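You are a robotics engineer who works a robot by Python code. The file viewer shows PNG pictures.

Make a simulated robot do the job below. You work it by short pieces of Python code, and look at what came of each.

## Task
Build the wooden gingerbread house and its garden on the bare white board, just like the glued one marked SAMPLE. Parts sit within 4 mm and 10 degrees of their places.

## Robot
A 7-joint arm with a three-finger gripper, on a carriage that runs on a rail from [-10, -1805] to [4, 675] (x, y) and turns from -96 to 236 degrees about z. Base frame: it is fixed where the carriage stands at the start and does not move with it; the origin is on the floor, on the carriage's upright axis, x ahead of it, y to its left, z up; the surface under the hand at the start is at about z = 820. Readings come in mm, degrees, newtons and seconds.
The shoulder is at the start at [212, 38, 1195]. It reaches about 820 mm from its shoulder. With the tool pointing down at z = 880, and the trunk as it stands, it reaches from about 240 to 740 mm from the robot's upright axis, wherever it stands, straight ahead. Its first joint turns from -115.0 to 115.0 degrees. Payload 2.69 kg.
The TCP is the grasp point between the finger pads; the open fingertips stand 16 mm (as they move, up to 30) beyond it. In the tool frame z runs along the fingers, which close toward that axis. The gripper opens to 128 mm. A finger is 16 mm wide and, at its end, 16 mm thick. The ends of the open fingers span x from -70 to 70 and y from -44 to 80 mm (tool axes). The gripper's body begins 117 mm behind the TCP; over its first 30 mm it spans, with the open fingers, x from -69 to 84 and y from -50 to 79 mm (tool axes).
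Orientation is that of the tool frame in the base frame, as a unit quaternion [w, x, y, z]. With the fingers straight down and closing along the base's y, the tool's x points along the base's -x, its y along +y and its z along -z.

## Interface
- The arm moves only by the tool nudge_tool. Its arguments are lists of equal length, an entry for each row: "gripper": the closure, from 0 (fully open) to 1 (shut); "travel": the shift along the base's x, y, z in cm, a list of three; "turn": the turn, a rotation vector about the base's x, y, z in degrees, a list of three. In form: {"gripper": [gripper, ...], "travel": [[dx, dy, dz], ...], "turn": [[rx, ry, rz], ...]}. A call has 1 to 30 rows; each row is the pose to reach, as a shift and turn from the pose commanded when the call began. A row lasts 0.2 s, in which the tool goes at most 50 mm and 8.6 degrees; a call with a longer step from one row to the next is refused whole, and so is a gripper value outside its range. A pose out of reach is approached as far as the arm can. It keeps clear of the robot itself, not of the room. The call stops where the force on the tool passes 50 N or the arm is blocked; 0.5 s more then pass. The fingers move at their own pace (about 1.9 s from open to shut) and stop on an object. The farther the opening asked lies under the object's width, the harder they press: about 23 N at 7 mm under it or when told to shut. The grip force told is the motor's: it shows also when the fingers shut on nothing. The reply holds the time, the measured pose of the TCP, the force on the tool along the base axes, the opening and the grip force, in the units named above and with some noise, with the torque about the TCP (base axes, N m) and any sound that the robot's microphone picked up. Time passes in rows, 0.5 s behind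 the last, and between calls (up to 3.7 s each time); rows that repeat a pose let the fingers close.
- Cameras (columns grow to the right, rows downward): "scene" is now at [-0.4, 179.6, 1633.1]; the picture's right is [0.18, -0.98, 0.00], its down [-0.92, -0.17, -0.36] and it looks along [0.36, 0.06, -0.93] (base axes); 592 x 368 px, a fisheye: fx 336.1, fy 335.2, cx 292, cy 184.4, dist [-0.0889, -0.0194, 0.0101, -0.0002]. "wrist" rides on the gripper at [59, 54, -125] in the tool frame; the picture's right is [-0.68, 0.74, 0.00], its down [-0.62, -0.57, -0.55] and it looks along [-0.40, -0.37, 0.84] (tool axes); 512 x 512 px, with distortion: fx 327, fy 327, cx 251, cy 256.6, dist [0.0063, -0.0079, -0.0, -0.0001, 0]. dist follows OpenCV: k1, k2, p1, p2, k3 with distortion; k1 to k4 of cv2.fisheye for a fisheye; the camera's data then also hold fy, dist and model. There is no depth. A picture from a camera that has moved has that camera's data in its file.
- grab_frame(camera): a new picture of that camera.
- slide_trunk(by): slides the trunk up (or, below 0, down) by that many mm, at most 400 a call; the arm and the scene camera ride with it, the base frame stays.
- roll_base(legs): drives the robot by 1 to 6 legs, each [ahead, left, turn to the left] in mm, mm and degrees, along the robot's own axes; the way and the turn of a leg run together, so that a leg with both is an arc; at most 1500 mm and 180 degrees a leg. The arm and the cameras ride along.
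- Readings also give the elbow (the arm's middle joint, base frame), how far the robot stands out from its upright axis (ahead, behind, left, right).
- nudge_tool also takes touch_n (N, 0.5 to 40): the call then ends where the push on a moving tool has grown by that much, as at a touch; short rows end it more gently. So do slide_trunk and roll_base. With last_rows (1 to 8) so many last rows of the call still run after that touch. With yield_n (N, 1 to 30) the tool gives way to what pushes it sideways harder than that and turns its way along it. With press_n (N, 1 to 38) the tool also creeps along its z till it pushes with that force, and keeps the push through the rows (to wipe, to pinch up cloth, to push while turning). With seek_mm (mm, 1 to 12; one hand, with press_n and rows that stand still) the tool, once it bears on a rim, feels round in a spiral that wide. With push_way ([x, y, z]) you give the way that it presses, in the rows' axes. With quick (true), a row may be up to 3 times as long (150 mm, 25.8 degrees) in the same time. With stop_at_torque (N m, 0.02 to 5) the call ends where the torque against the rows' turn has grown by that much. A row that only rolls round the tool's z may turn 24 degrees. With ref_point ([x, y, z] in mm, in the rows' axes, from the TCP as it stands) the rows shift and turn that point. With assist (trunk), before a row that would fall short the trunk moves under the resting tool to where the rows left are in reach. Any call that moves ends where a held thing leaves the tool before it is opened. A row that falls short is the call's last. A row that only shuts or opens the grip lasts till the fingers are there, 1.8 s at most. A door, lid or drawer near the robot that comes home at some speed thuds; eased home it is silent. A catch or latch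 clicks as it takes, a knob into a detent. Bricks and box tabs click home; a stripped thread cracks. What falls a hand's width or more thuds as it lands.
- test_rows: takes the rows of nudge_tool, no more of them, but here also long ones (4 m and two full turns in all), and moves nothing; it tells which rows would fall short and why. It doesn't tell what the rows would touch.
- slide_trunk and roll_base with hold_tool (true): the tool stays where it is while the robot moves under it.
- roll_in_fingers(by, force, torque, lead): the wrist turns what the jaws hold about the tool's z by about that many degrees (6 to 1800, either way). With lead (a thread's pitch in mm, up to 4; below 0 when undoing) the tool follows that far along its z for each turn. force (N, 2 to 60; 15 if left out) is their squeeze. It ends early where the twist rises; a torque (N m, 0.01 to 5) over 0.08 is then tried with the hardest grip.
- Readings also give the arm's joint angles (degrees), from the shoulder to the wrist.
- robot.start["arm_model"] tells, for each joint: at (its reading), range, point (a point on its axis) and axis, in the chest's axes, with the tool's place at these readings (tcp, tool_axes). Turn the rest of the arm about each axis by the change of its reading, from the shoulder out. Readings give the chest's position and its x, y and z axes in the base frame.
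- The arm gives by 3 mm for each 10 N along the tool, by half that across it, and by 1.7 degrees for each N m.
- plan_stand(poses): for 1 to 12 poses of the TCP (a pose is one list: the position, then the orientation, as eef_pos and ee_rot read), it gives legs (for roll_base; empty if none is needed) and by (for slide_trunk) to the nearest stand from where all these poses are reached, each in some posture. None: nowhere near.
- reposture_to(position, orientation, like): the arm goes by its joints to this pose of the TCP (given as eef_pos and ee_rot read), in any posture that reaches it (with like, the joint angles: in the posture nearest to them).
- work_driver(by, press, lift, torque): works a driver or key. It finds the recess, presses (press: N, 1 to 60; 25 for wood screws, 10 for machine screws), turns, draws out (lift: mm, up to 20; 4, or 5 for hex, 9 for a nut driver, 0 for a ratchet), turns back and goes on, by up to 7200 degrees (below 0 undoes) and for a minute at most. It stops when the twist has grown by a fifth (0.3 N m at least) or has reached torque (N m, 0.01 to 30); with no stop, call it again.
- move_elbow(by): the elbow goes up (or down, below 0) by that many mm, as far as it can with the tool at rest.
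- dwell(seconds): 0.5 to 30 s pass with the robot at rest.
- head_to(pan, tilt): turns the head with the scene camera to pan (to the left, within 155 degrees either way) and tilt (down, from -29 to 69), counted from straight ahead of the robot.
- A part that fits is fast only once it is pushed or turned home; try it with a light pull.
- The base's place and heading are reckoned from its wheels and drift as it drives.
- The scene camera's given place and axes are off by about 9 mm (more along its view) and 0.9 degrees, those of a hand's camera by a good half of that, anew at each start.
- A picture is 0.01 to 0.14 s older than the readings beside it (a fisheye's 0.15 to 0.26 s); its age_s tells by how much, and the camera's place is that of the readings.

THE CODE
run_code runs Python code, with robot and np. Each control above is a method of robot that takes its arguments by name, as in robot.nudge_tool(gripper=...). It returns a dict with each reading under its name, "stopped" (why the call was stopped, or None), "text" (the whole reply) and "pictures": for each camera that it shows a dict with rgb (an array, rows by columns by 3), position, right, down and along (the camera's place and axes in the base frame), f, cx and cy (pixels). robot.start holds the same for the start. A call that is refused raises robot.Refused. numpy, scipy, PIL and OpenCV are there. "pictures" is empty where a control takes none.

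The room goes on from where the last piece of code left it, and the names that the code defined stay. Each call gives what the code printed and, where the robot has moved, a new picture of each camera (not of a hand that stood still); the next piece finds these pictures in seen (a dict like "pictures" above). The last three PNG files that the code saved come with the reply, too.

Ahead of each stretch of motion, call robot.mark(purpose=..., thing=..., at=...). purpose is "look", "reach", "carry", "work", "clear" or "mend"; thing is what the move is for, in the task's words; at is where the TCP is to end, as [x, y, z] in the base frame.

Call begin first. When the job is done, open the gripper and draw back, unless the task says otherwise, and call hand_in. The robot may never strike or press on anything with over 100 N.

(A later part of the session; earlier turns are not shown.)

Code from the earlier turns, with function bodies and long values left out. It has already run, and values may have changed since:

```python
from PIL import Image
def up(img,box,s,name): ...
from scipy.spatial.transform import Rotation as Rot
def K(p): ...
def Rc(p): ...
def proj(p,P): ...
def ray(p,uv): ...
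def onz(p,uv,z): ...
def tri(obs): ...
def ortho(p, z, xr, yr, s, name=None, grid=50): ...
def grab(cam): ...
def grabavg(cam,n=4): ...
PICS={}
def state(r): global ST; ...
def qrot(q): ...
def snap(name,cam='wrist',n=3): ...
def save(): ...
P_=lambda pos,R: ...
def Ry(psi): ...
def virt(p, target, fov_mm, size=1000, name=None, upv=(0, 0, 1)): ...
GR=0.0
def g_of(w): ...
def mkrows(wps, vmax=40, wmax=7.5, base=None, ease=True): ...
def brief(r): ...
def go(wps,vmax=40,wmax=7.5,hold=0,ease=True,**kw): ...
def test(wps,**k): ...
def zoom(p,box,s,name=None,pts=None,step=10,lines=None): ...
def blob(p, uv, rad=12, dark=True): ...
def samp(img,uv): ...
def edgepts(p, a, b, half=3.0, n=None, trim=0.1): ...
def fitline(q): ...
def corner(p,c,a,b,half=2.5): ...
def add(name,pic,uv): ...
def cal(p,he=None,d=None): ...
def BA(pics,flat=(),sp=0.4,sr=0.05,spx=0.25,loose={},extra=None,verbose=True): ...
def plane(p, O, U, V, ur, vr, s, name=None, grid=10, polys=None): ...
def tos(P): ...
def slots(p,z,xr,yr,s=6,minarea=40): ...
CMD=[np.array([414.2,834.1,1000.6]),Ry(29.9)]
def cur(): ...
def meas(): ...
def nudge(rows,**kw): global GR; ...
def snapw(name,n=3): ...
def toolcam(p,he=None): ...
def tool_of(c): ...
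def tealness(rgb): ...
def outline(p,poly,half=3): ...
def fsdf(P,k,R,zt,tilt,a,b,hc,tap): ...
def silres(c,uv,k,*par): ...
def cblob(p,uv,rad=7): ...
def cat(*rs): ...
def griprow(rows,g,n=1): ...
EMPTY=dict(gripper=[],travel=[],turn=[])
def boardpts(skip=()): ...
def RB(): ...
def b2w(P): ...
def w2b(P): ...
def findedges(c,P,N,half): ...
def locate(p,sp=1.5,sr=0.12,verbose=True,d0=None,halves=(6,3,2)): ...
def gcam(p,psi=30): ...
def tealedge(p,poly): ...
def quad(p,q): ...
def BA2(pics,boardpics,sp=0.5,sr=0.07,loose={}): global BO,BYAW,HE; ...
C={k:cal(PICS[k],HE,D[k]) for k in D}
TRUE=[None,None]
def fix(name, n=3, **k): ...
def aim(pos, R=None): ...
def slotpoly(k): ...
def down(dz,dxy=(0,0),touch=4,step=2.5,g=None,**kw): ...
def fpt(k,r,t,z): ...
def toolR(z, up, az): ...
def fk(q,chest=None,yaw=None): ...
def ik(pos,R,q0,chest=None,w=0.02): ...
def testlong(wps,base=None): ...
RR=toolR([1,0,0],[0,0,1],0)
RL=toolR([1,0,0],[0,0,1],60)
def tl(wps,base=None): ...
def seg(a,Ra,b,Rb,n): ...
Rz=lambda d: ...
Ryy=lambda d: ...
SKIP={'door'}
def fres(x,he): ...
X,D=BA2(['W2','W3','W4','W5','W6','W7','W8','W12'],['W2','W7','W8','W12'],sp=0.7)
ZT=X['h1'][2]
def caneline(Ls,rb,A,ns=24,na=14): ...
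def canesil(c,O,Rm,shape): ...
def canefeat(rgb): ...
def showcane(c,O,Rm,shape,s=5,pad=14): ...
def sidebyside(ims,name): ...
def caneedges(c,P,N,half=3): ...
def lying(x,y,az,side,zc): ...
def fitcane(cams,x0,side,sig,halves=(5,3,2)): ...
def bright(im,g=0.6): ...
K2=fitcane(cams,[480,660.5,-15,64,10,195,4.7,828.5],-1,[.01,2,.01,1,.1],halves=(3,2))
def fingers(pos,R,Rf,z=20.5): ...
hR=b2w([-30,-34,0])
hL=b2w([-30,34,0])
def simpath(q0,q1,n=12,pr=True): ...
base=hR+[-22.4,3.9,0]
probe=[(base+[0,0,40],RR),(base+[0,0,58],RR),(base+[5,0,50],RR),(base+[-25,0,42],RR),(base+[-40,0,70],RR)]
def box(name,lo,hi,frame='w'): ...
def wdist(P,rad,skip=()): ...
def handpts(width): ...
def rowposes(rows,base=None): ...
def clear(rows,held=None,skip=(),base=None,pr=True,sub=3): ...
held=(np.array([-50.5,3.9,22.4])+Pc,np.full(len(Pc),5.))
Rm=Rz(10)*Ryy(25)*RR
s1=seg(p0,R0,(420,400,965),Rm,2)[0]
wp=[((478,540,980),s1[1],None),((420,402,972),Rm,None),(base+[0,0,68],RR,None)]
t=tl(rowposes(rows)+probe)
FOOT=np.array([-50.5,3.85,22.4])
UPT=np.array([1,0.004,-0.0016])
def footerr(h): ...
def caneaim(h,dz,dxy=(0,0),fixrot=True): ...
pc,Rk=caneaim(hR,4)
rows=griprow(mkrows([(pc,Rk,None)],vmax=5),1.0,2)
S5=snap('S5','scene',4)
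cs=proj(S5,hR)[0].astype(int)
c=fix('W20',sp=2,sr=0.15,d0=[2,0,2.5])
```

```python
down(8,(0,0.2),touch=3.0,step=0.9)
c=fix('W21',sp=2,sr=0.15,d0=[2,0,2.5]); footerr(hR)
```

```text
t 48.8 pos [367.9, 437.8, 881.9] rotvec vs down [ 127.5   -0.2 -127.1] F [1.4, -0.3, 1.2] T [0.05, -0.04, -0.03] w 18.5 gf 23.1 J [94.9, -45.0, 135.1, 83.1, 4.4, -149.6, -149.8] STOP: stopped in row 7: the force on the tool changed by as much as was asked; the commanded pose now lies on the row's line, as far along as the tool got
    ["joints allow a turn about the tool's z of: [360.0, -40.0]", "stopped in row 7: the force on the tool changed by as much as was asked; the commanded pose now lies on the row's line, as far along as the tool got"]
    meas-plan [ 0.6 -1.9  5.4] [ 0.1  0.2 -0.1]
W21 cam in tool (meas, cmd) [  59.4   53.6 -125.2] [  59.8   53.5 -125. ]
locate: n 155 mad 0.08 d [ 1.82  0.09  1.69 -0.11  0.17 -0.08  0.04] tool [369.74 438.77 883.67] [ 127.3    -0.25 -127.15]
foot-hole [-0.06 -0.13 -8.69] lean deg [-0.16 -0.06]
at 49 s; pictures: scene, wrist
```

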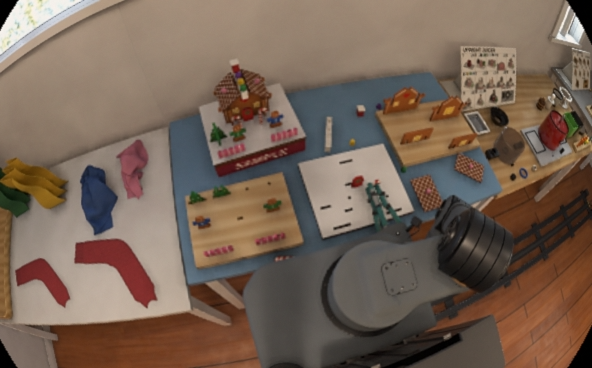

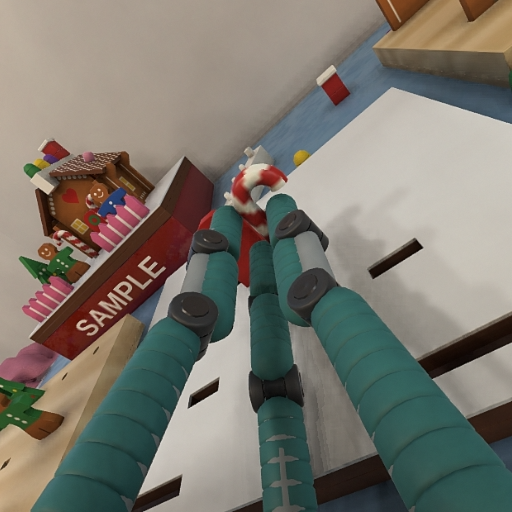

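```python
box('caneR',(-35,-60,0),(-25,-29,71),'b'); SKIP|={'caneR'}
def Rh(yaw,el,roll): return Rz(yaw)*Ryy(el)*RR*Rz(roll)
def lin(a,b,n): 
    a=np.array(a,float);b=np.array(b,float); return [a+(b-a)*t for t in np.linspace(1/n,1,n)]
def poly(keys,ns):
    out=[]
    for a,b,n in zip(keys[:-1],keys[1:],ns): out+=[(v[:3],Rh(*v[3:])) for v in lin(a,b,n)]
    return out
p0=cur()[0]
back=[[*p0,0,0,0],[p0[0]-22,p0[1],p0[2]+2,0,0,0],[345,420,950,5,20,10],[350,480,985,0,70,90],[290,680,950,0,90,200],[262,745,900,0,90,222]]
B=poly(back,[1,2,4,4,1]); print(tl(B)[:200])
pick=[((262,745,850),Rh(0,90,222))]
baseL=hL+[-22.4,-3.9,0]
print(np.degrees((Rh(0,0,300)*RL.inv()).magnitude()))
for mid in ([420,400,960,10,25,300],[400,420,960,0,45,290],[400,440,960,15,30,300],[380,500,960,0,60,280],[400,380,950,0,20,300]):
    fw=[[262,745,850,0,90,222],[270,730,930,0,90,222],[350,550,975,0,80,260],mid,[*(baseL+[0,0,62]),0,0,300],[*(baseL+[0,0,41]),0,0,300],[*(baseL+[-22,0,43]),0,0,300]]
    path=B+pick+poly(fw,[1,3,4,4,1,1]); print(mid,len(path),tl(path)[:200])
```

```text
would fall short: row 5, 6, 7, 8, 9, 10, 11, 12 (row 5: joint 1, 4 at its end (1 is at the shoulder); short by 6.0 mm and 8.0 degrees; another posture of the arm reaches the last pose; with assist the
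0.0
[420, 400, 960, 10, 25, 300] 27 would fall short: row 5, 6, 7, 8, 9, 10, 11, 12, 13, 14, 15, 16, 17, 18, 19, 20, 21, 22, 23, 24, 25, 26, 27 (row 5: joint 1, 4 at its end (1 is at the shoulder); short by 6.0 mm and 8.0 degrees; anoth
[400, 420, 960, 0, 45, 290] 27 would fall short: row 5, 6, 7, 8, 9, 10, 11, 12, 13, 14, 15, 16, 17, 18, 19, 20, 21, 22, 23, 24, 25, 26, 27 (row 5: joint 1, 4 at its end (1 is at the shoulder); short by 6.0 mm and 8.0 degrees; anoth
[400, 440, 960, 15, 30, 300] 27 would fall short: row 5, 6, 7, 8, 9, 10, 11, 12, 13, 14, 15, 16, 17, 18, 19, 20, 21, 22, 23, 24, 25, 26, 27 (row 5: joint 1, 4 at its end (1 is at the shoulder); short by 6.0 mm and 8.0 degrees; anoth
[380, 500, 960, 0, 60, 280] 27 would fall short: row 5, 6, 7, 8, 9, 10, 11, 12, 13, 14, 15, 16, 17, 18, 19, 20, 21, 22, 23, 24, 25, 26, 27 (row 5: joint 1, 4 at its end (1 is at the shoulder); short by 6.0 mm and 8.0 degrees; anoth
[400, 380, 950, 0, 20, 300] 27 would fall short: row 5, 6, 7, 8, 9, 10, 11, 12, 13, 14, 15, 16, 17, 18, 19, 20, 21, 22, 23, 24, 25, 26, 27 (row 5: joint 1, 4 at its end (1 is at the shoulder); short by 6.0 mm and 8.0 degrees; anoth
at 49 s; pictures: scene, wrist
```

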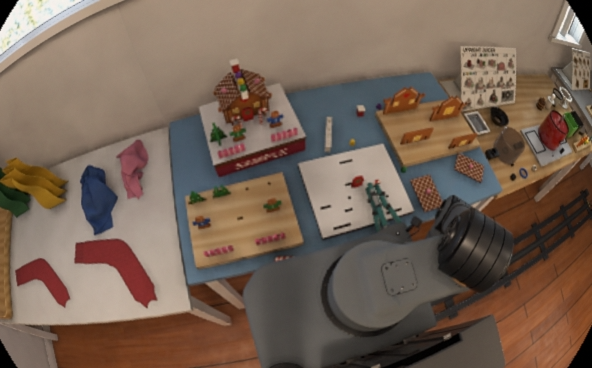

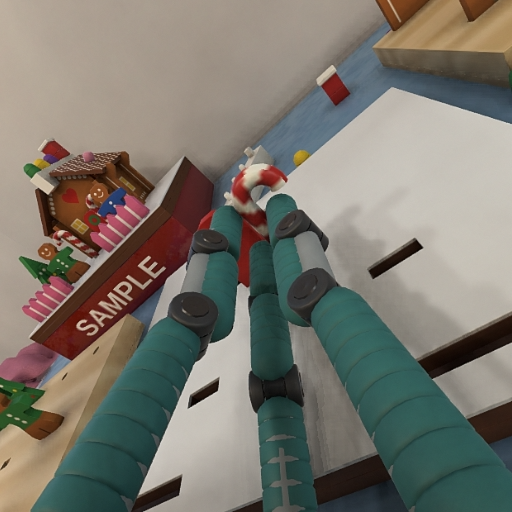

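```python
for keys in ([[350,420,945,5,12,0],[425,402,965,5,40,40],[430,500,960,0,90,130],[330,700,930,0,90,205]],
             [[350,420,945,5,12,0],[420,400,965,5,35,30],[440,470,965,0,80,110],[350,690,930,0,90,200]],
             [[360,400,945,10,15,0],[400,370,950,5,50,50],[420,480,960,0,90,130],[340,690,925,0,90,205]]):
    back=[[*p0,0,0,0],[p0[0]-22,p0[1],p0[2]+2,0,0,0]]+keys+[[262,745,895,0,90,222]]
    B=poly(back,[1,1,3,3,2,1]); t=tl(B+pick); print(keys,t[:200])
    if 'every' in t:
        for mid in ([420,400,960,10,25,300],[420,420,960,0,45,290],[410,440,960,15,30,300],[400,380,950,0,20,300]):
            fw=[[262,745,850,0,90,222],[280,730,920,0,90,222],[420,560,975,0,85,260],mid,[*(baseL+[0,0,62]),0,0,300],[*(baseL+[0,0,41]),0,0,300],[*(baseL+[-22,0,43]),0,0,300]]
            path=B+pick+poly(fw,[1,3,4,4,1,1]); print('   ',mid,len(path),tl(path)[:200])
        break
```

```text
[[350, 420, 945, 5, 12, 0], [425, 402, 965, 5, 40, 40], [430, 500, 960, 0, 90, 130], [330, 700, 930, 0, 90, 205]] would fall short: row 2, 10 (row 2: the arm would meet the robot's body; short by 4.0 mm and 1.0 degrees; another posture of the arm reaches the last pose; with assist the robot looks for a place from
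[[350, 420, 945, 5, 12, 0], [420, 400, 965, 5, 35, 30], [440, 470, 965, 0, 80, 110], [350, 690, 930, 0, 90, 200]] would fall short: row 2, 10 (row 2: the arm would meet the robot's body; short by 4.0 mm and 1.0 degrees; another posture of the arm reaches the last pose; with assist the robot looks for a place from
[[360, 400, 945, 10, 15, 0], [400, 370, 950, 5, 50, 50], [420, 480, 960, 0, 90, 130], [340, 690, 925, 0, 90, 205]] would fall short: row 2, 3, 10 (row 2: the arm would meet the robot's body; short by 29.0 mm and 7.0 degrees; another posture of the arm reaches the last pose; with assist the robot looks for a place
at 49 s; pictures: scene, wrist
```

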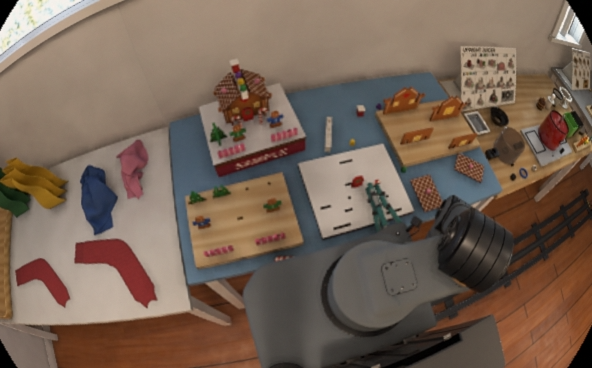

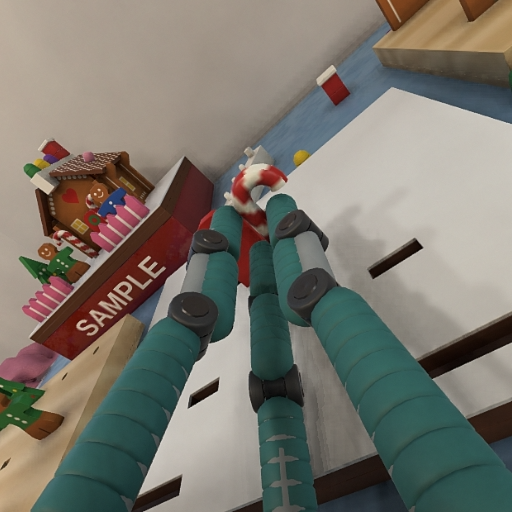

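```python
print(tl([(p0+[0,dy,0],RR) for dy in(15,30,45,60)])[:260])
print(tl([(p0+[-15,0,2],RR),(p0+[-15,0,25],RR),(p0+[-15,0,50],Rh(0,8,0))])[:260])
for keys in ([[355,430,940,0,12,0],[425,402,965,5,40,40],[430,500,960,0,90,130],[330,700,930,0,90,205]],
             [[355,430,940,0,12,0],[425,402,965,5,40,40],[440,500,945,0,90,130],[400,690,935,0,90,205],[280,760,900,0,90,222]]):
    back=[[*p0,0,0,0],[p0[0]-15,p0[1],p0[2]+2,0,0,0]]+keys+[[262,745,885,0,90,222]]
    B=poly(back,[1,1,3,3,2,1,1]); t=tl(B+pick); print([b[0].round() for b in B[-4:]],len(B),t[:260])
```

```text
every row is in reach
every row is in reach
[array([430., 500., 960.]), array([380., 600., 945.]), array([330., 700., 930.]), array([262., 745., 885.])] 11 would fall short: row 10 (row 10: the arm would meet the robot's body; short by 81.0 mm and 240.0 degrees; another posture of the arm reaches the last pose; with assist the robot looks for a place from which the rows are in reach)
[array([420., 595., 940.]), array([400., 690., 935.]), array([280., 760., 900.]), array([262., 745., 885.])] 12 would fall short: row 10, 11, 12, 13 (row 10: joint 3, 6 at its end (1 is at the shoulder); short by 40.0 mm and 138.0 degrees; another posture of the arm reaches the last pose; with assist the robot looks for a place from which the rows are in reach)
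at 49 s; pictures: scene, wrist
```

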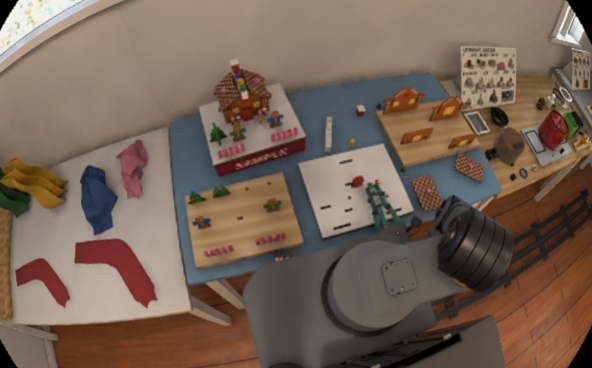

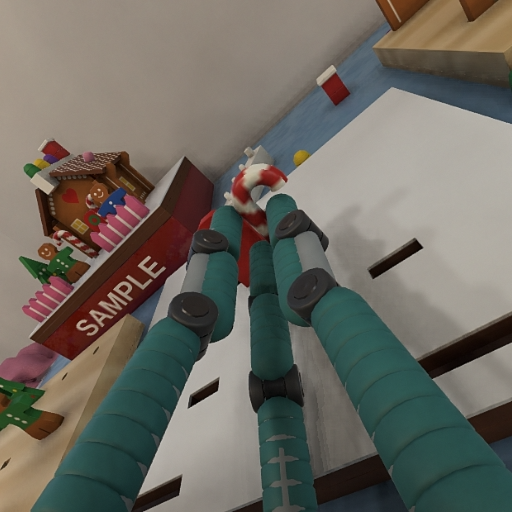

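```python
def unwrap(tu):
    out=[];prev=np.zeros(3)
    for v in tu:
        v=np.array(v,float); a=np.linalg.norm(v)
        if a>1e-6:
            c=[v/a*(a+360*k) for k in(-2,-1,0,1)]; v=min(c,key=lambda w:np.linalg.norm(w-prev))
        out.append([float(x) for x in v]); prev=v
    return out
def tl(wps,base=None):
    p0,R0=base or cur()
    rows=dict(gripper=[GR]*len(wps),travel=[[float(v) for v in (np.array(p)-p0)/10] for p,R in wps],turn=unwrap([(R*R0.inv()).as_rotvec(degrees=True) for p,R in wps]))
    try: return robot.test_rows(**rows)['text']
    except robot.Refused as e: return 'refused '+str(e)
_mk=mkrows
def mkrows(*a,**k):
    r=_mk(*a,**k); r['turn']=unwrap(r['turn']); return r
for keys in ([[355,430,940,0,12,0],[425,402,965,5,40,40],[430,500,960,0,90,130],[330,700,930,0,90,205]],
             [[355,430,940,0,12,0],[425,402,965,5,40,40],[440,500,945,0,90,130],[380,690,935,0,90,205]]):
    back=[[*p0,0,0,0],[p0[0]-15,p0[1],p0[2]+2,0,0,0]]+keys+[[262,745,885,0,90,222]]
    B=poly(back,[1,1,3,3,3,1]); t=tl(B+pick); print(len(B),t[:260])
    if 'every' in t:
        for mid in ([420,400,960,10,25,300],[420,420,960,0,45,290],[410,440,960,15,30,300],[400,380,950,0,20,300]):
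            fw=[[262,745,850,0,90,222],[280,730,920,0,90,222],[420,560,975,0,85,260],mid,[*(baseL+[0,0,62]),0,0,300],[*(baseL+[0,0,41]),0,0,300],[*(baseL+[-15,0,43]),0,0,300]]
            path=B+pick+poly(fw,[1,4,5,4,1,1]); print('   ',mid,len(path),tl(path)[:200])
        break
```

```text
12 every row is in reach
    [420, 400, 960, 10, 25, 300] 29 every row is in reach
    [420, 420, 960, 0, 45, 290] 29 would fall short: row 25 (row 25: the arm would meet the robot's body; short by 20.0 mm and 27.0 degrees; another posture of the arm reaches the last pose; with assist the robot looks for a place from
    [410, 440, 960, 15, 30, 300] 29 every row is in reach
    [400, 380, 950, 0, 20, 300] 29 every row is in reach
at 49 s; pictures: scene, wrist
```

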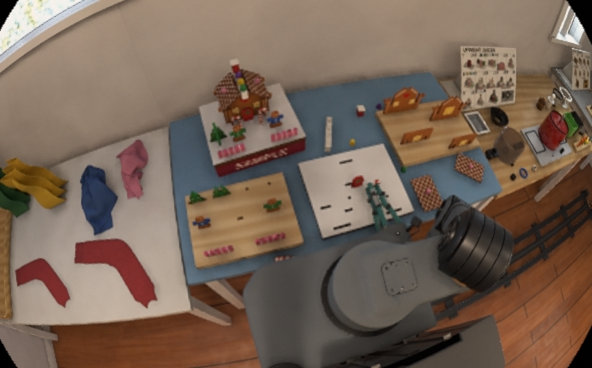

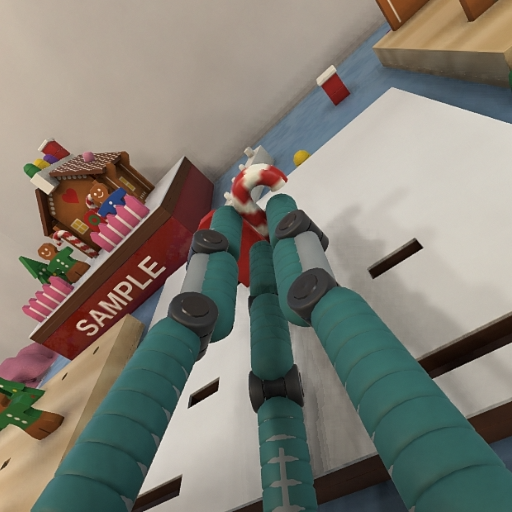

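```python
robot.mark(purpose='clear',thing='candy cane',at=[354,432,940])
rows=griprow(EMPTY,g_of(27),2)
r2=mkrows([(CMD[0]+[-16,0,0.5],None,g_of(27))],vmax=8); r2['gripper']=[g_of(27)]*len(r2['gripper'])
nudge(cat(rows,r2))
c=fix('W22',sp=2,sr=0.15,d0=[2,0,2.5])
Mv=np.c_[[0,0,1],RB().apply([0,-1,0]),RB().apply([1,0,0])]
Image.fromarray(showcane(c,hR+[0,0,-8.7],Mv,K2[3:7],s=5,pad=25)).save('a.png')
p0=cur()[0]
keys=[[*p0,0,0,0],[352,432,945,0,10,0],[425,402,975,5,40,40],[430,500,965,0,90,130]]
wp1=[(p,R,None) for p,R in poly(keys,[1,2,3])]
rows=mkrows(wp1,vmax=35,wmax=7.5); print(len(rows['gripper'])); clear(rows); print(tl(rowposes(rows))[:200])
```

```text
t 50.6 pos [352.0, 437.8, 881.1] rotvec vs down [ 127.5   -0.2 -127.1] F [0.6, -0.3, -0.3] T [0.02, 0.01, 0.01] w 26.3 gf 0.0 J [100.8, -49.3, 134.9, 83.0, 1.3, -147.4, -152.0] STOP: None
    ["joints allow a turn about the tool's z of: [360.0, -30.0]"]
    meas-plan [ 0.1  0.  -1.3] [ 0.1  0.2 -0.1]
W22 cam in tool (meas, cmd) [  59.9   54.1 -125.2] [  59.    54.  -124.9]
locate: n 196 mad 0.09 d [ 1.51  0.86  2.01 -0.03  0.17 -0.01  0.  ] tool [353.53 438.95 883.61] [ 127.28   -0.32 -127.18]
24
clearance [(7.7, 'caneR', 'finger1'), (7.7, 'caneR', 'finger1'), (9.5, 'caneR', 'finger3'), (9.7, 'caneR', 'finger3'), (11.7, 'caneR', 'finger3'), 16, 23, 32, 42, 43, 38, 35, 32, 30, 29, 28, 29, 32, 36, 38, 38, 40, 40, 39]
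every row is in reach
at 51 s; pictures: scene, wrist, a.png
```

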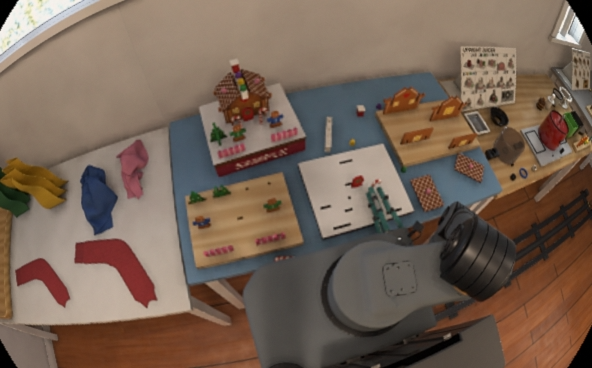

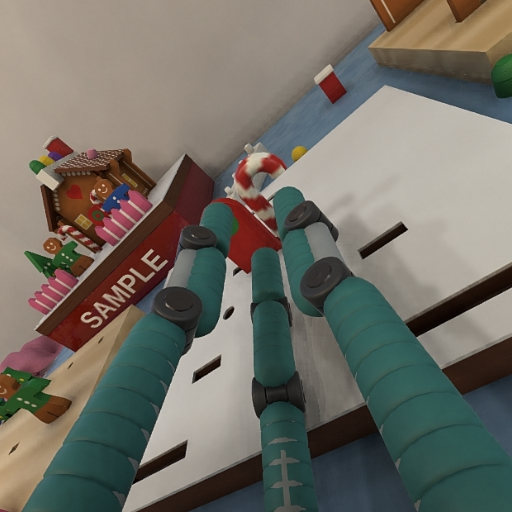

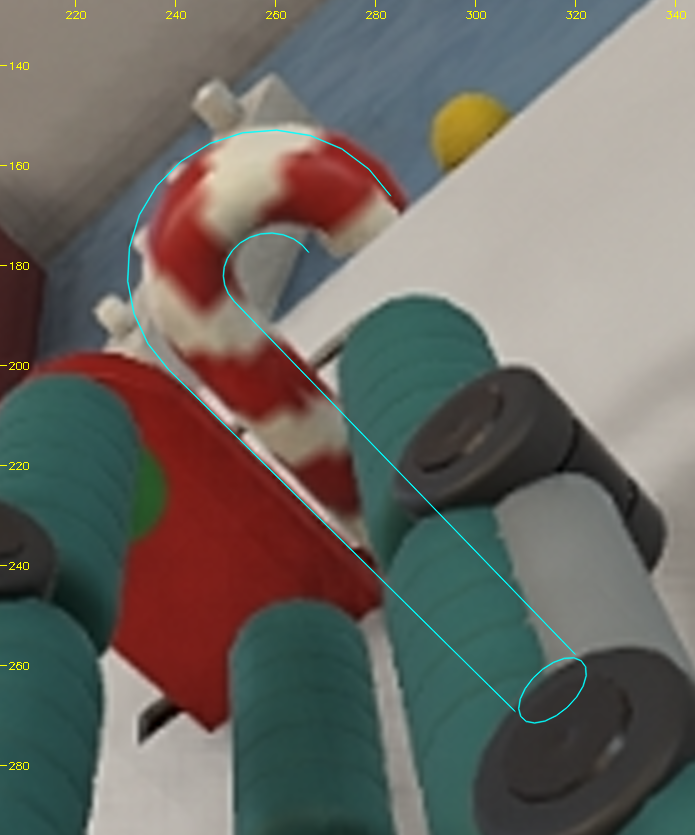

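```python
robot.mark(purpose='reach',thing='candy cane',at=[262,745,850])
keys=[[*p0,0,0,0],[352,432,945,0,10,0],[425,402,975,5,40,40],[430,500,965,0,90,130],[335,690,940,0,90,205],[265,742,895,0,90,222]]
allr=rowposes(mkrows([(p,R,None) for p,R in poly(keys,[1,2,3,2,1])],vmax=38,wmax=7.6)); print(len(allr))
def rows_of(poses,g,base=None):
    p0,R0=base or cur(); g=[g]*len(poses) if np.isscalar(g) else list(g)
    return dict(gripper=[float(x) for x in g],travel=[[float(v) for v in (p-p0)/10] for p,R in poses],turn=unwrap([(R*R0.inv()).as_rotvec(degrees=True) for p,R in poses]))
clear(rows_of(allr,GR))
t=tl(allr[:20]+allr[21::2]); print(t[:200])
if 'every' in t:
    r=nudge(rows_of(allr[:20],GR))
    if not r['stopped']:
        nudge(rows_of(allr[20:]+[allr[-1]],GR))
        p=snapw('W23'); zoom(p,(130,60,400,330),4,'a.png',step=20)
```

```text
36
clearance [(7.7, 'caneR', 'finger1'), (7.8, 'caneR', 'finger1'), (9.8, 'caneR', 'finger3'), (9.6, 'caneR', 'finger3'), (12.8, 'caneR', 'finger3'), 18, 25, 35, 44, 41, 37, 34, 32, 30, 28, 28, 30, 34, 38, 38, 39, 40, 39, 38, 43, 56, 75, 82, 71, 59, 53, 42, 29, (10.8, 't_fence1', 'finger1'), (9.4, 't_fence1', 'finger1'), 23]
every row is in reach
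t 55.0 pos [428.6, 481.6, 967.6] rotvec vs down [-6.3 -8.2 68.2] F [-0.5, -0.5, 1.1] T [0.02, -0.04, -0.01] w 26.3 gf 0.1 J [71.1, -70.0, 48.6, 132.5, 5.4, -12.4, -69.3] STOP: None
    ["joints allow a turn about the tool's z of: [360.0, -100.0]"]
    meas-plan [-0.4  0.9  0.6] [ 0.3  0.2 -0.2]
t 58.8 pos [265.0, 742.2, 894.6] rotvec vs down [ -0.2  -0.2 -42.1] F [-1.2, -0.4, 0.0] T [0.03, 0.01, 0.0] w 26.3 gf 0.2 J [77.9, -134.9, 64.0, 116.3, 84.1, -0.3, 14.4] STOP: None
    ["joints allow a turn about the tool's z of: [230.0, -290.0]"]
    meas-plan [ 0.   0.2 -0.4] [-0.3 -0.1 -0.1]
W23 cam in tool (meas, cmd) [  59.6   54.8 -125.5] [  60.3   55.3 -124.7]
at 59 s; pictures: scene, wrist, a.png
```

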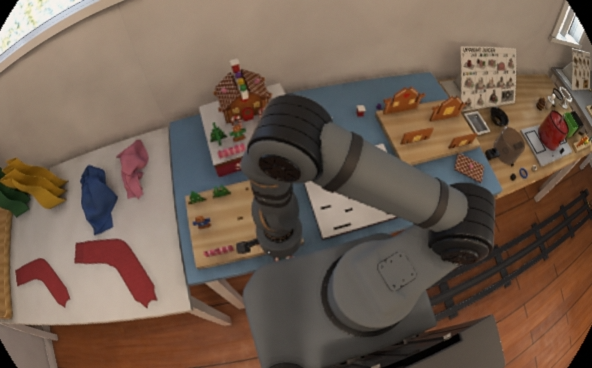

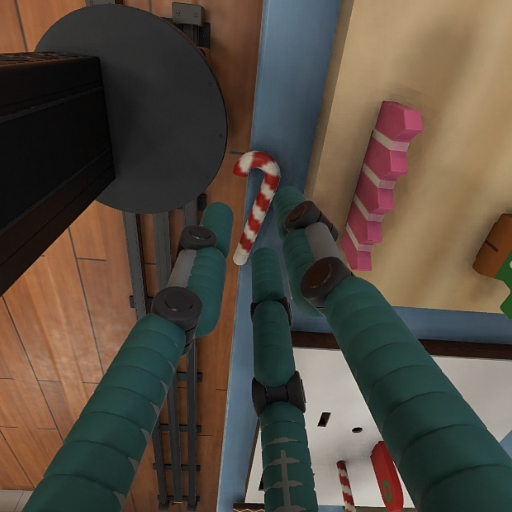

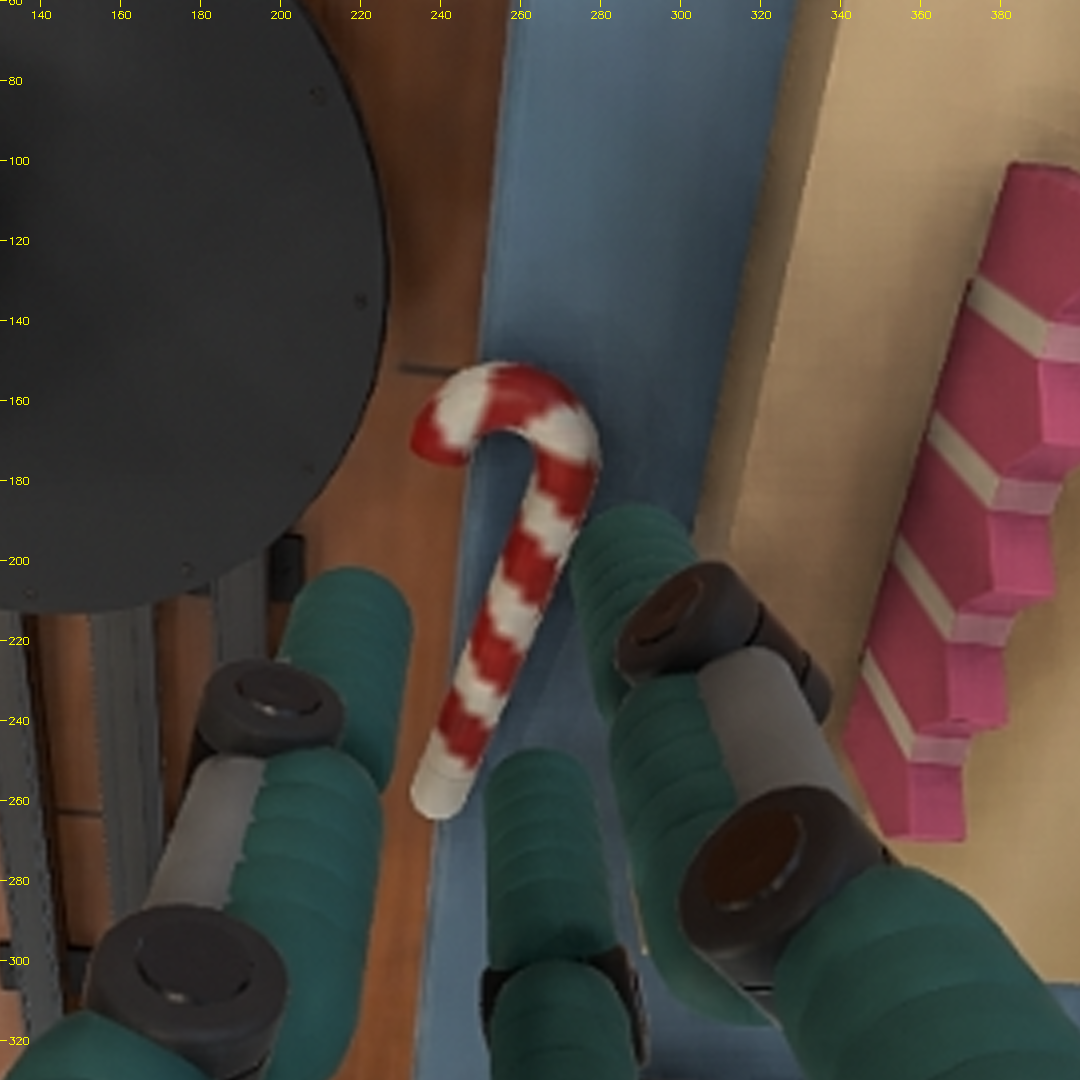

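```python
c=locate(PICS['W23'],sp=0.8,sr=0.08); C['W23']=c; TRUE[0],TRUE[1]=tool_of(c)
f=onz(c,(239,260),827.3); t=onz(c,(272,175),827.3); az=np.degrees(np.arctan2(*(t-f)[[1,0]])); print(f,t,az)
K1=fitcane([c],[f[0],f[1],az,64,10,195,5.0,827.3],1,[.001,.001,.001,.2,.001],halves=(5,3,2))
O1,M1=lying(*K1[:3],1,K1[7])
print('edge',onz(c,[(255,80),(247,175),(238,275)],822.3).round(1))
print('tray corner',proj(c,X['tc2']), 'tray edge',onz(c,[(338,60),(313,190)],ZT).round(1))
Image.fromarray(showcane(c,O1,M1,K1[3:7],s=6)).save('a.png')
```

```text
locate: n 116 mad 0.11 d [ 0.22 -0.18 -0.15 -0.08 -0.09 -0.06 -0.13] tool [265.17 742.57 894.78] [ -0.28  -0.28 -41.99]
[258.35470953 691.53961966 827.3       ] [274.25243842 756.39034374 827.3       ] 76.22594703054355
cane [257.93 690.96  75.5   64.    10.   195.     5.07 827.3 ] [52] mad 0.16000000000000003
edge [[258.9 806.6 822.3]
 [259.  753.3 822.3]
 [258.7 674.3 822.3]]
tray corner [[289.59347224 298.68189768]] tray edge [[295.6 820.3 848.1]
 [296.3 756.8 848.1]]
at 59 s; pictures: a.png
```

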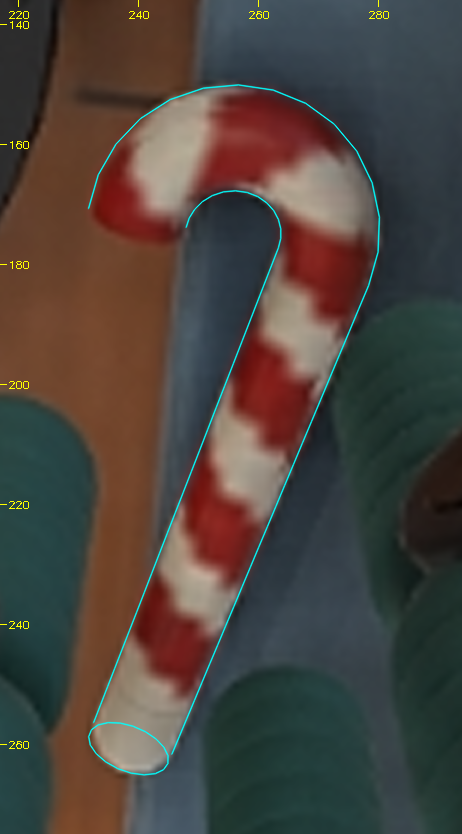

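```python
g1=O1+M1@[46,-4.3,0]; Rg1=Ry(K1[2]+60-180); print(g1,K1[2]+60-180)
print(((fingers(np.r_[g1[:2],850],Rg1,18.75)-O1)@M1).round(1))
pc,Rk=aim([g1[0],g1[1],879],Rg1)
rows=mkrows([(pc,Rk,g_of(21.5))],vmax=8); rows=griprow(rows,g_of(21.5),2)
t=tl(rowposes(rows)+[(pc+[0,0,-30],Rk)]); print(t)
nudge(rows)
c=fix('W24',sp=0.8,sr=0.08); print('off',TRUE[0]-g1)
Kb=fitcane([c],K1,1,[.001,.001,.001,.1,.001],halves=(3,2)); Ob,Mb=lying(*Kb[:3],1,Kb[7])
F=fingers(TRUE[0],TRUE[1],ST['width']/2+8); print(((F-Ob)@Mb).round(1),F.round(1))
a=ortho(c,ZT,(270,310),(740,830),8,grid=5); 
E=edgepts(c,proj(c,[296,820,ZT])[0],proj(c,[296,775,ZT])[0],3); print('tray edge',onz(c,E,ZT)[::6,0].round(1))
sidebyside([zoom(c,(190,120,350,300),4),a],'a.png')
```

```text
[273.6082488  734.41918874 827.29999979] -44.49951047254871
[[ 62.2 -13.7   2.2]
 [ 46.   14.4   2.2]
 [ 29.8 -13.7   2.2]]
every row is in reach
t 60.1 pos [273.5, 734.9, 878.5] rotvec vs down [  0.1   0.6 -44.4] F [0.3, 0.1, -0.5] T [-0.03, 0.04, -0.01] w 22.2 gf 0.1 J [82.7, -135.3, 67.3, 112.6, 82.8, 0.6, 13.4] STOP: None
    ['mean force: [0.25, -0.27, -0.48]', "joints allow a turn about the tool's z of: [240.0, -360.0]"]
    meas-plan [ 0.1  1.  -0.7] [-0.   0.3  0.1]
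W24 cam in tool (meas, cmd) [  61.2   54.8 -125.5] [  61.4   56.  -124.7]
locate: n 87 mad 0.12 d [ 0.68 -1.59  0.35  0.06 -0.05  0.06 -0.12] tool [272.89 734.91 879.13] [  0.09   0.54 -44.42]
off [-0.72167689  0.4913536  51.83300292]
cane [257.72 690.96  75.58  64.    10.   195.     5.08 827.3 ] [61] mad 0.20400000000000001
[[ 62.9 -13.1  31.3]
 [ 46.4  15.5  31.5]
 [ 29.9 -13.1  31.2]] [[286.1 748.7 858.6]
 [254.2 739.8 858.8]
 [277.9 716.6 858.5]]
tray edge [296.6 296.6 296.6 296.6 296.4 296.5 296.5 296.4 296.4 296.4 296.3 296.4 296.4]
at 60 s; pictures: scene, wrist, a.png
```

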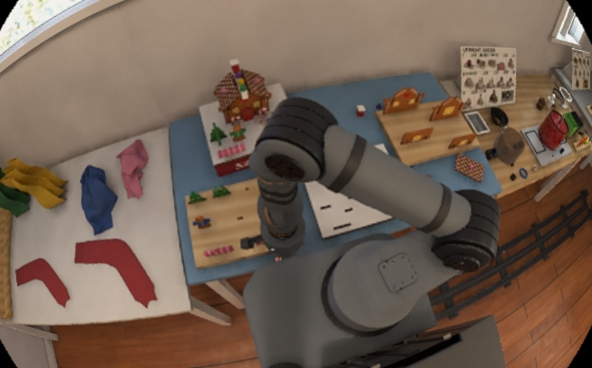

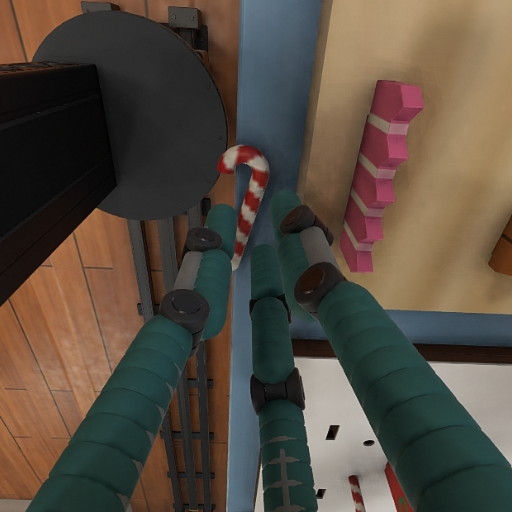

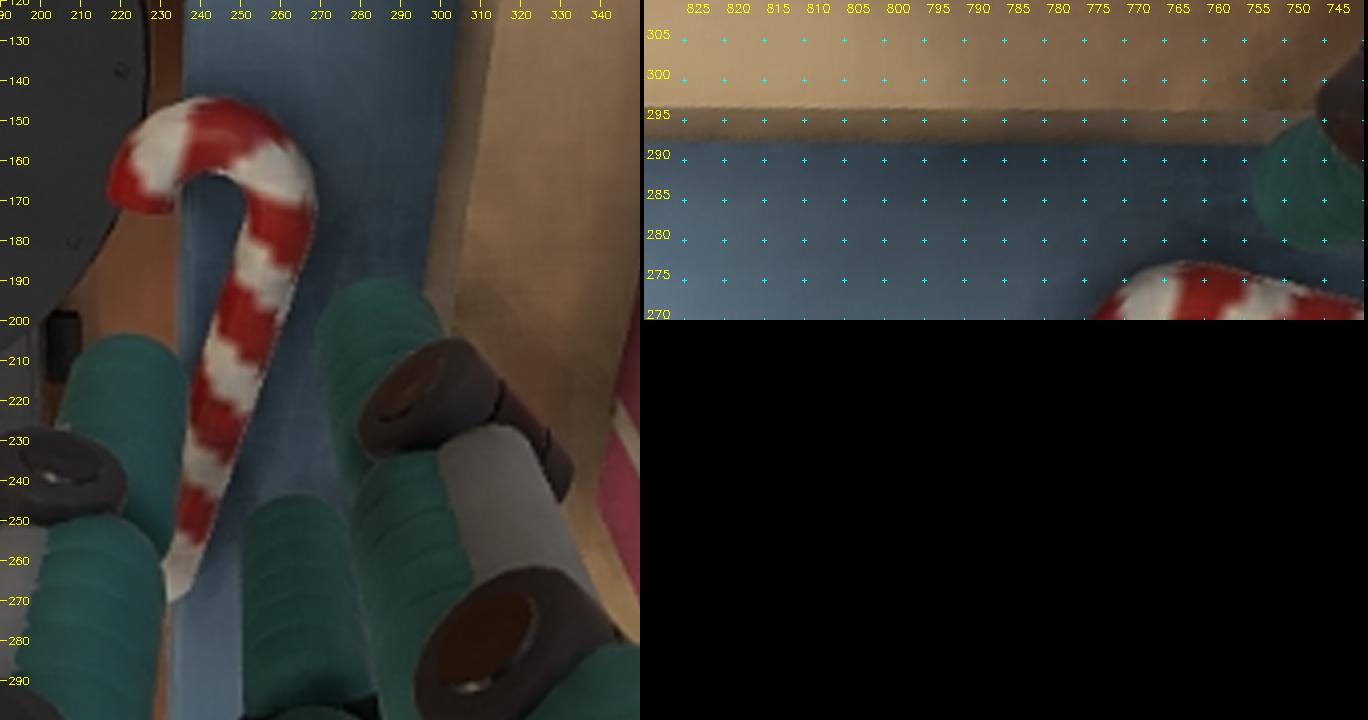

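```python
dz=[4,9,14,18,22,25,27,28,29,30,31,32]
rows=dict(gripper=[GR]*len(dz),travel=[[0.1,0.08,-z/10] for z in dz],turn=[[0,-0.3,0]]*len(dz))
nudge(rows,touch_n=2.5)
c=fix('W25',sp=0.8,sr=0.08); print('off',TRUE[0]-g1)
Kb=fitcane([c],K1,1,[.001,.001,.001,.1,.001],halves=(3,2)); Ob,Mb=lying(*Kb[:3],1,Kb[7])
F=fingers(TRUE[0],TRUE[1],ST['width']/2+8); print(((F-Ob)@Mb).round(1))
Image.fromarray(showcane(c,Ob,Mb,K1[3:7],s=5,pad=30)).save('a.png')
```

```text
t 63.4 pos [273.6, 735.6, 848.7] rotvec vs down [ -0.1   1.1 -42.3] F [0.6, 1.2, 1.1] T [0.0, -0.06, 0.06] w 22.2 gf 0.2 J [84.1, -135.9, 73.3, 106.9, 81.8, 1.0, 11.4] STOP: stopped in row 12: the force on the tool changed by as much as was asked; the commanded pose now lies on the row's line, as far along as the tool got
    ["joints allow a turn about the tool's z of: [240.0, 0.0]", "stopped in row 12: the force on the tool changed by as much as was asked; the commanded pose now lies on the row's line, as far along as the tool got"]
    meas-plan [-0.8  0.9  1.5] [-0.1  1.2  2.2]
W25 cam in tool (meas, cmd) [  60.1   54.7 -125.9] [  60.1   54.7 -125.9]
locate: n 75 mad 0.13 d [ 0.68  0.04  0.01 -0.    0.15  0.01 -0.1 ] tool [273.69 736.44 849.38] [ -0.13   0.99 -42.35]
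off [ 0.08273179  2.01665809 22.0835805 ]
cane [257.82 691.19  76.3   64.    10.   195.     5.02 827.3 ] [50] mad 0.21600000000000003
[[ 64.5 -13.5   1.4]
 [ 47.3  14.7   1.9]
 [ 31.4 -14.3   1.4]]
at 63 s; pictures: scene, wrist, a.png
```

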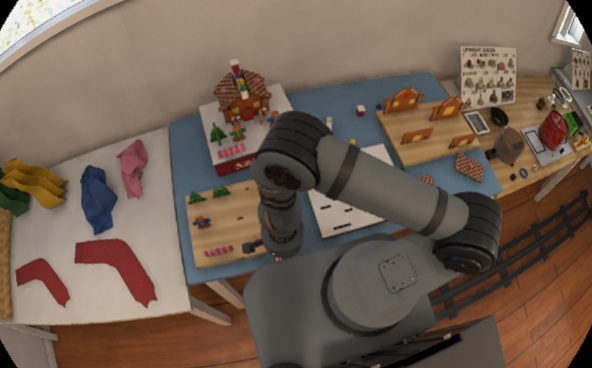

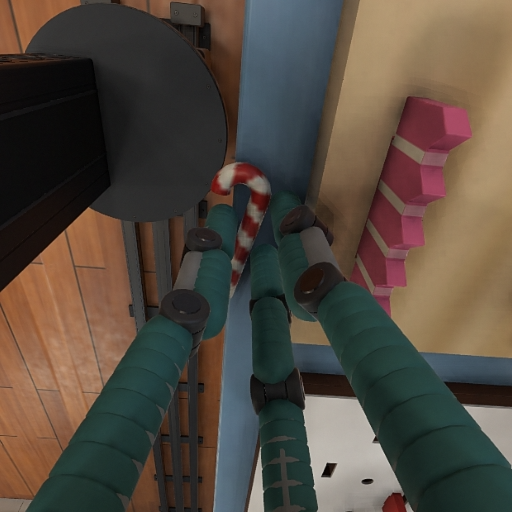

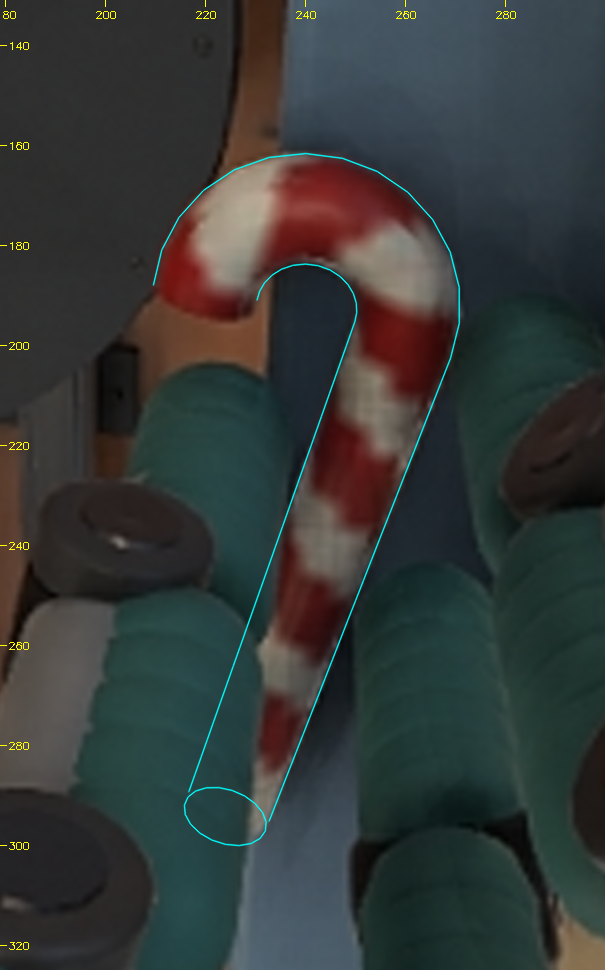

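```python
nudge(griprow(EMPTY,1.0,2))
c=fix('W26',sp=0.8,sr=0.08)
Kb=fitcane([c],K1,1,[.001,.001,.001,.1,.001],halves=(3,2)); Ob,Mb=lying(*Kb[:3],1,Kb[7])
tp,tR=TRUE; T60=Rz(-60)
print('foot in tool (60 frame)',T60.apply(tR.inv().apply(Ob-tp)).round(2),'up',T60.apply(tR.inv().apply(Mb[:,0])).round(4))
if ST['width']>12:
    robot.mark(purpose='carry',thing='candy cane',at=list(hL+[-22.4,-3.9,39]))
    go([(CMD[0]+[-1,0,12],None,None),(CMD[0]+[-1,-3,40],None,None),(CMD[0]+[3,-25,68],None,None)],vmax=15,hold=1)
    p=snapw('W27')
    sidebyside([showcane(c,Ob,Mb,K1[3:7],s=5,pad=20),showcane(dict(c,rgb=p['rgb']),Ob,Mb,K1[3:7],s=5,pad=20)],'a.png')
```

```text
t 64.5 pos [276.2, 736.2, 848.8] rotvec vs down [ -0.4   0.5 -44.7] F [-1.0, 0.2, 0.8] T [0.03, 0.02, 0.04] w 16.4 gf 23.1 J [82.6, -135.0, 73.3, 107.0, 82.9, 0.6, 13.2] STOP: None
    ['mean force: [-0.06, -0.15, 0.7]', "joints allow a turn about the tool's z of: [0.0, 0.0]"]
    meas-plan [2.6 0.6 0.1] [-0.4 -0.4 -2.4]
W26 cam in tool (meas, cmd) [  60.    55.6 -125.8] [  57.5   60.2 -125.3]
locate: n 56 mad 0.09 d [ 0.12 -2.65  3.41  0.66 -0.07 -0.02 -0.14] tool [276.42 736.75 851.6 ] [  0.36   0.81 -44.55]
cane [260.97 691.14  76.23  64.    10.   195.     5.05 827.3 ] [41] mad 0.31600000000000006
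foot in tool (60 frame) [-48.22  -3.19  23.96] up [ 0.9999 -0.0137  0.0081]
t 64.7 pos [276.2, 736.2, 848.8] rotvec vs down [ -0.4   0.6 -44.4] F [0.3, 0.8, 0.0] T [0.03, -0.02, -0.01] w 16.4 gf 22.7 J [82.6, -135.0, 73.3, 107.0, 82.9, 0.6, 13.2] STOP: None
    ['out of reach, approached as far as the arm can: row 1 (row 1: joint 2 at its end (1 is at the shoulder); short by 7.0 mm and 1.0 degrees)', "joints allow a turn about the tool's z of: [240.0, -360.0]"]
    meas-plan [ -0.4  25.6 -67.9] [-0.4 -0.3 -2.1]
W27 cam in tool (meas, cmd) [  60.    55.7 -125.7] [  60.    55.7 -125.7]
at 65 s; pictures: scene, wrist, a.png
```

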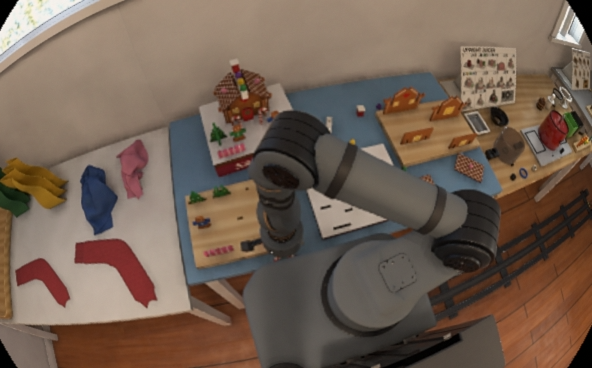

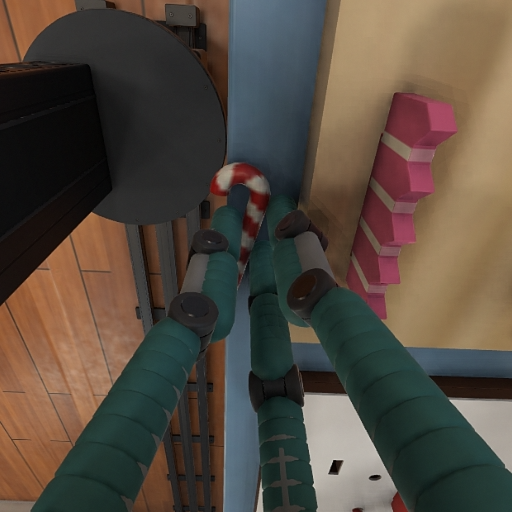

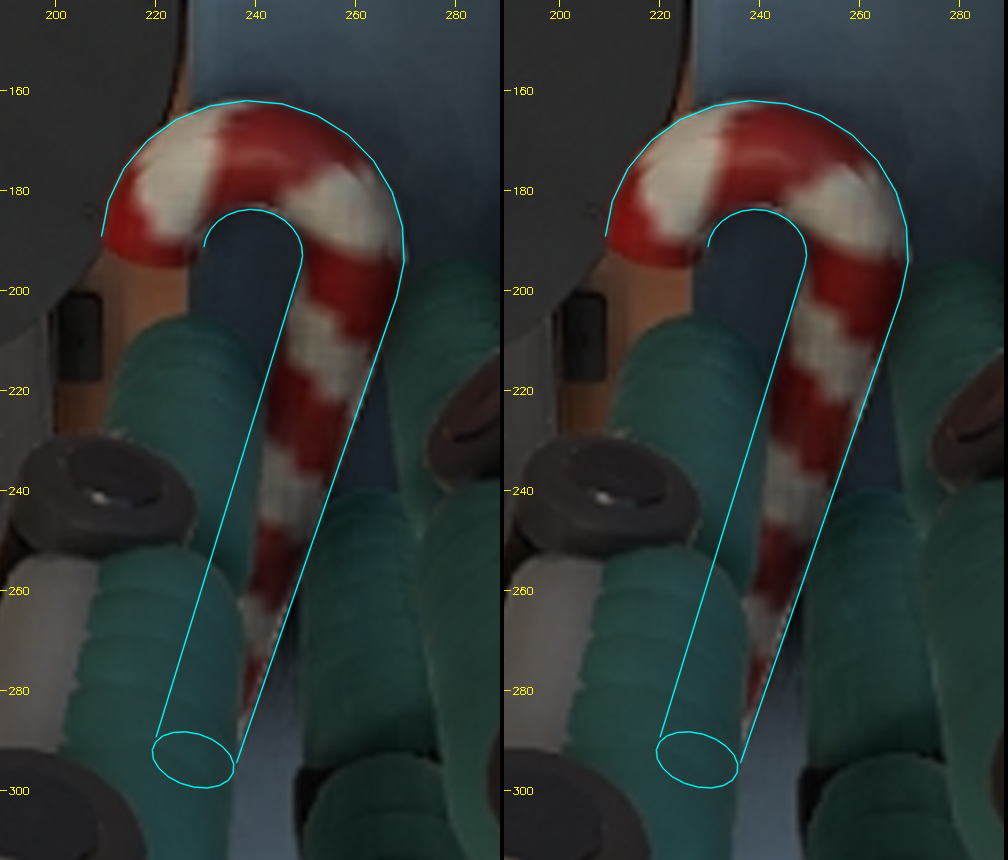

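```python
r=state(robot.slide_trunk(by=50)); brief(r); print(r['trunk travel left (down, up)'])
CMD[0],CMD[1]=meas()
p=snapw('W28')
Image.fromarray(showcane(dict(c,rgb=p['rgb']),Ob,Mb,K1[3:7],s=4,pad=20)).save('a.png')
p0,R0=cur()
for d in ([0,0,20],[10,-20,10],[20,0,10],[0,-30,0],[10,-40,20]): print(d,tl([(p0+np.array(d)*t,R0) for t in(.33,.66,1)])[:140])
```

```text
t 65.9 pos [276.4, 735.0, 899.3] rotvec vs down [ -0.2   0.5 -44.4] F [0.2, 0.6, 0.3] T [0.0, -0.02, -0.02] w 16.4 gf 22.9 J [82.7, -135.1, 73.0, 107.3, 78.8, 0.5, 17.2] STOP: None
[-981.0, 9.0]
W28 cam in tool (meas, cmd) [  59.7   56.1 -125.5] [  59.7   56.1 -125.5]
[0, 0, 20] every row is in reach
[10, -20, 10] every row is in reach
[20, 0, 10] every row is in reach
[0, -30, 0] every row is in reach
[10, -40, 20] every row is in reach
at 66 s; pictures: scene, wrist, a.png
```

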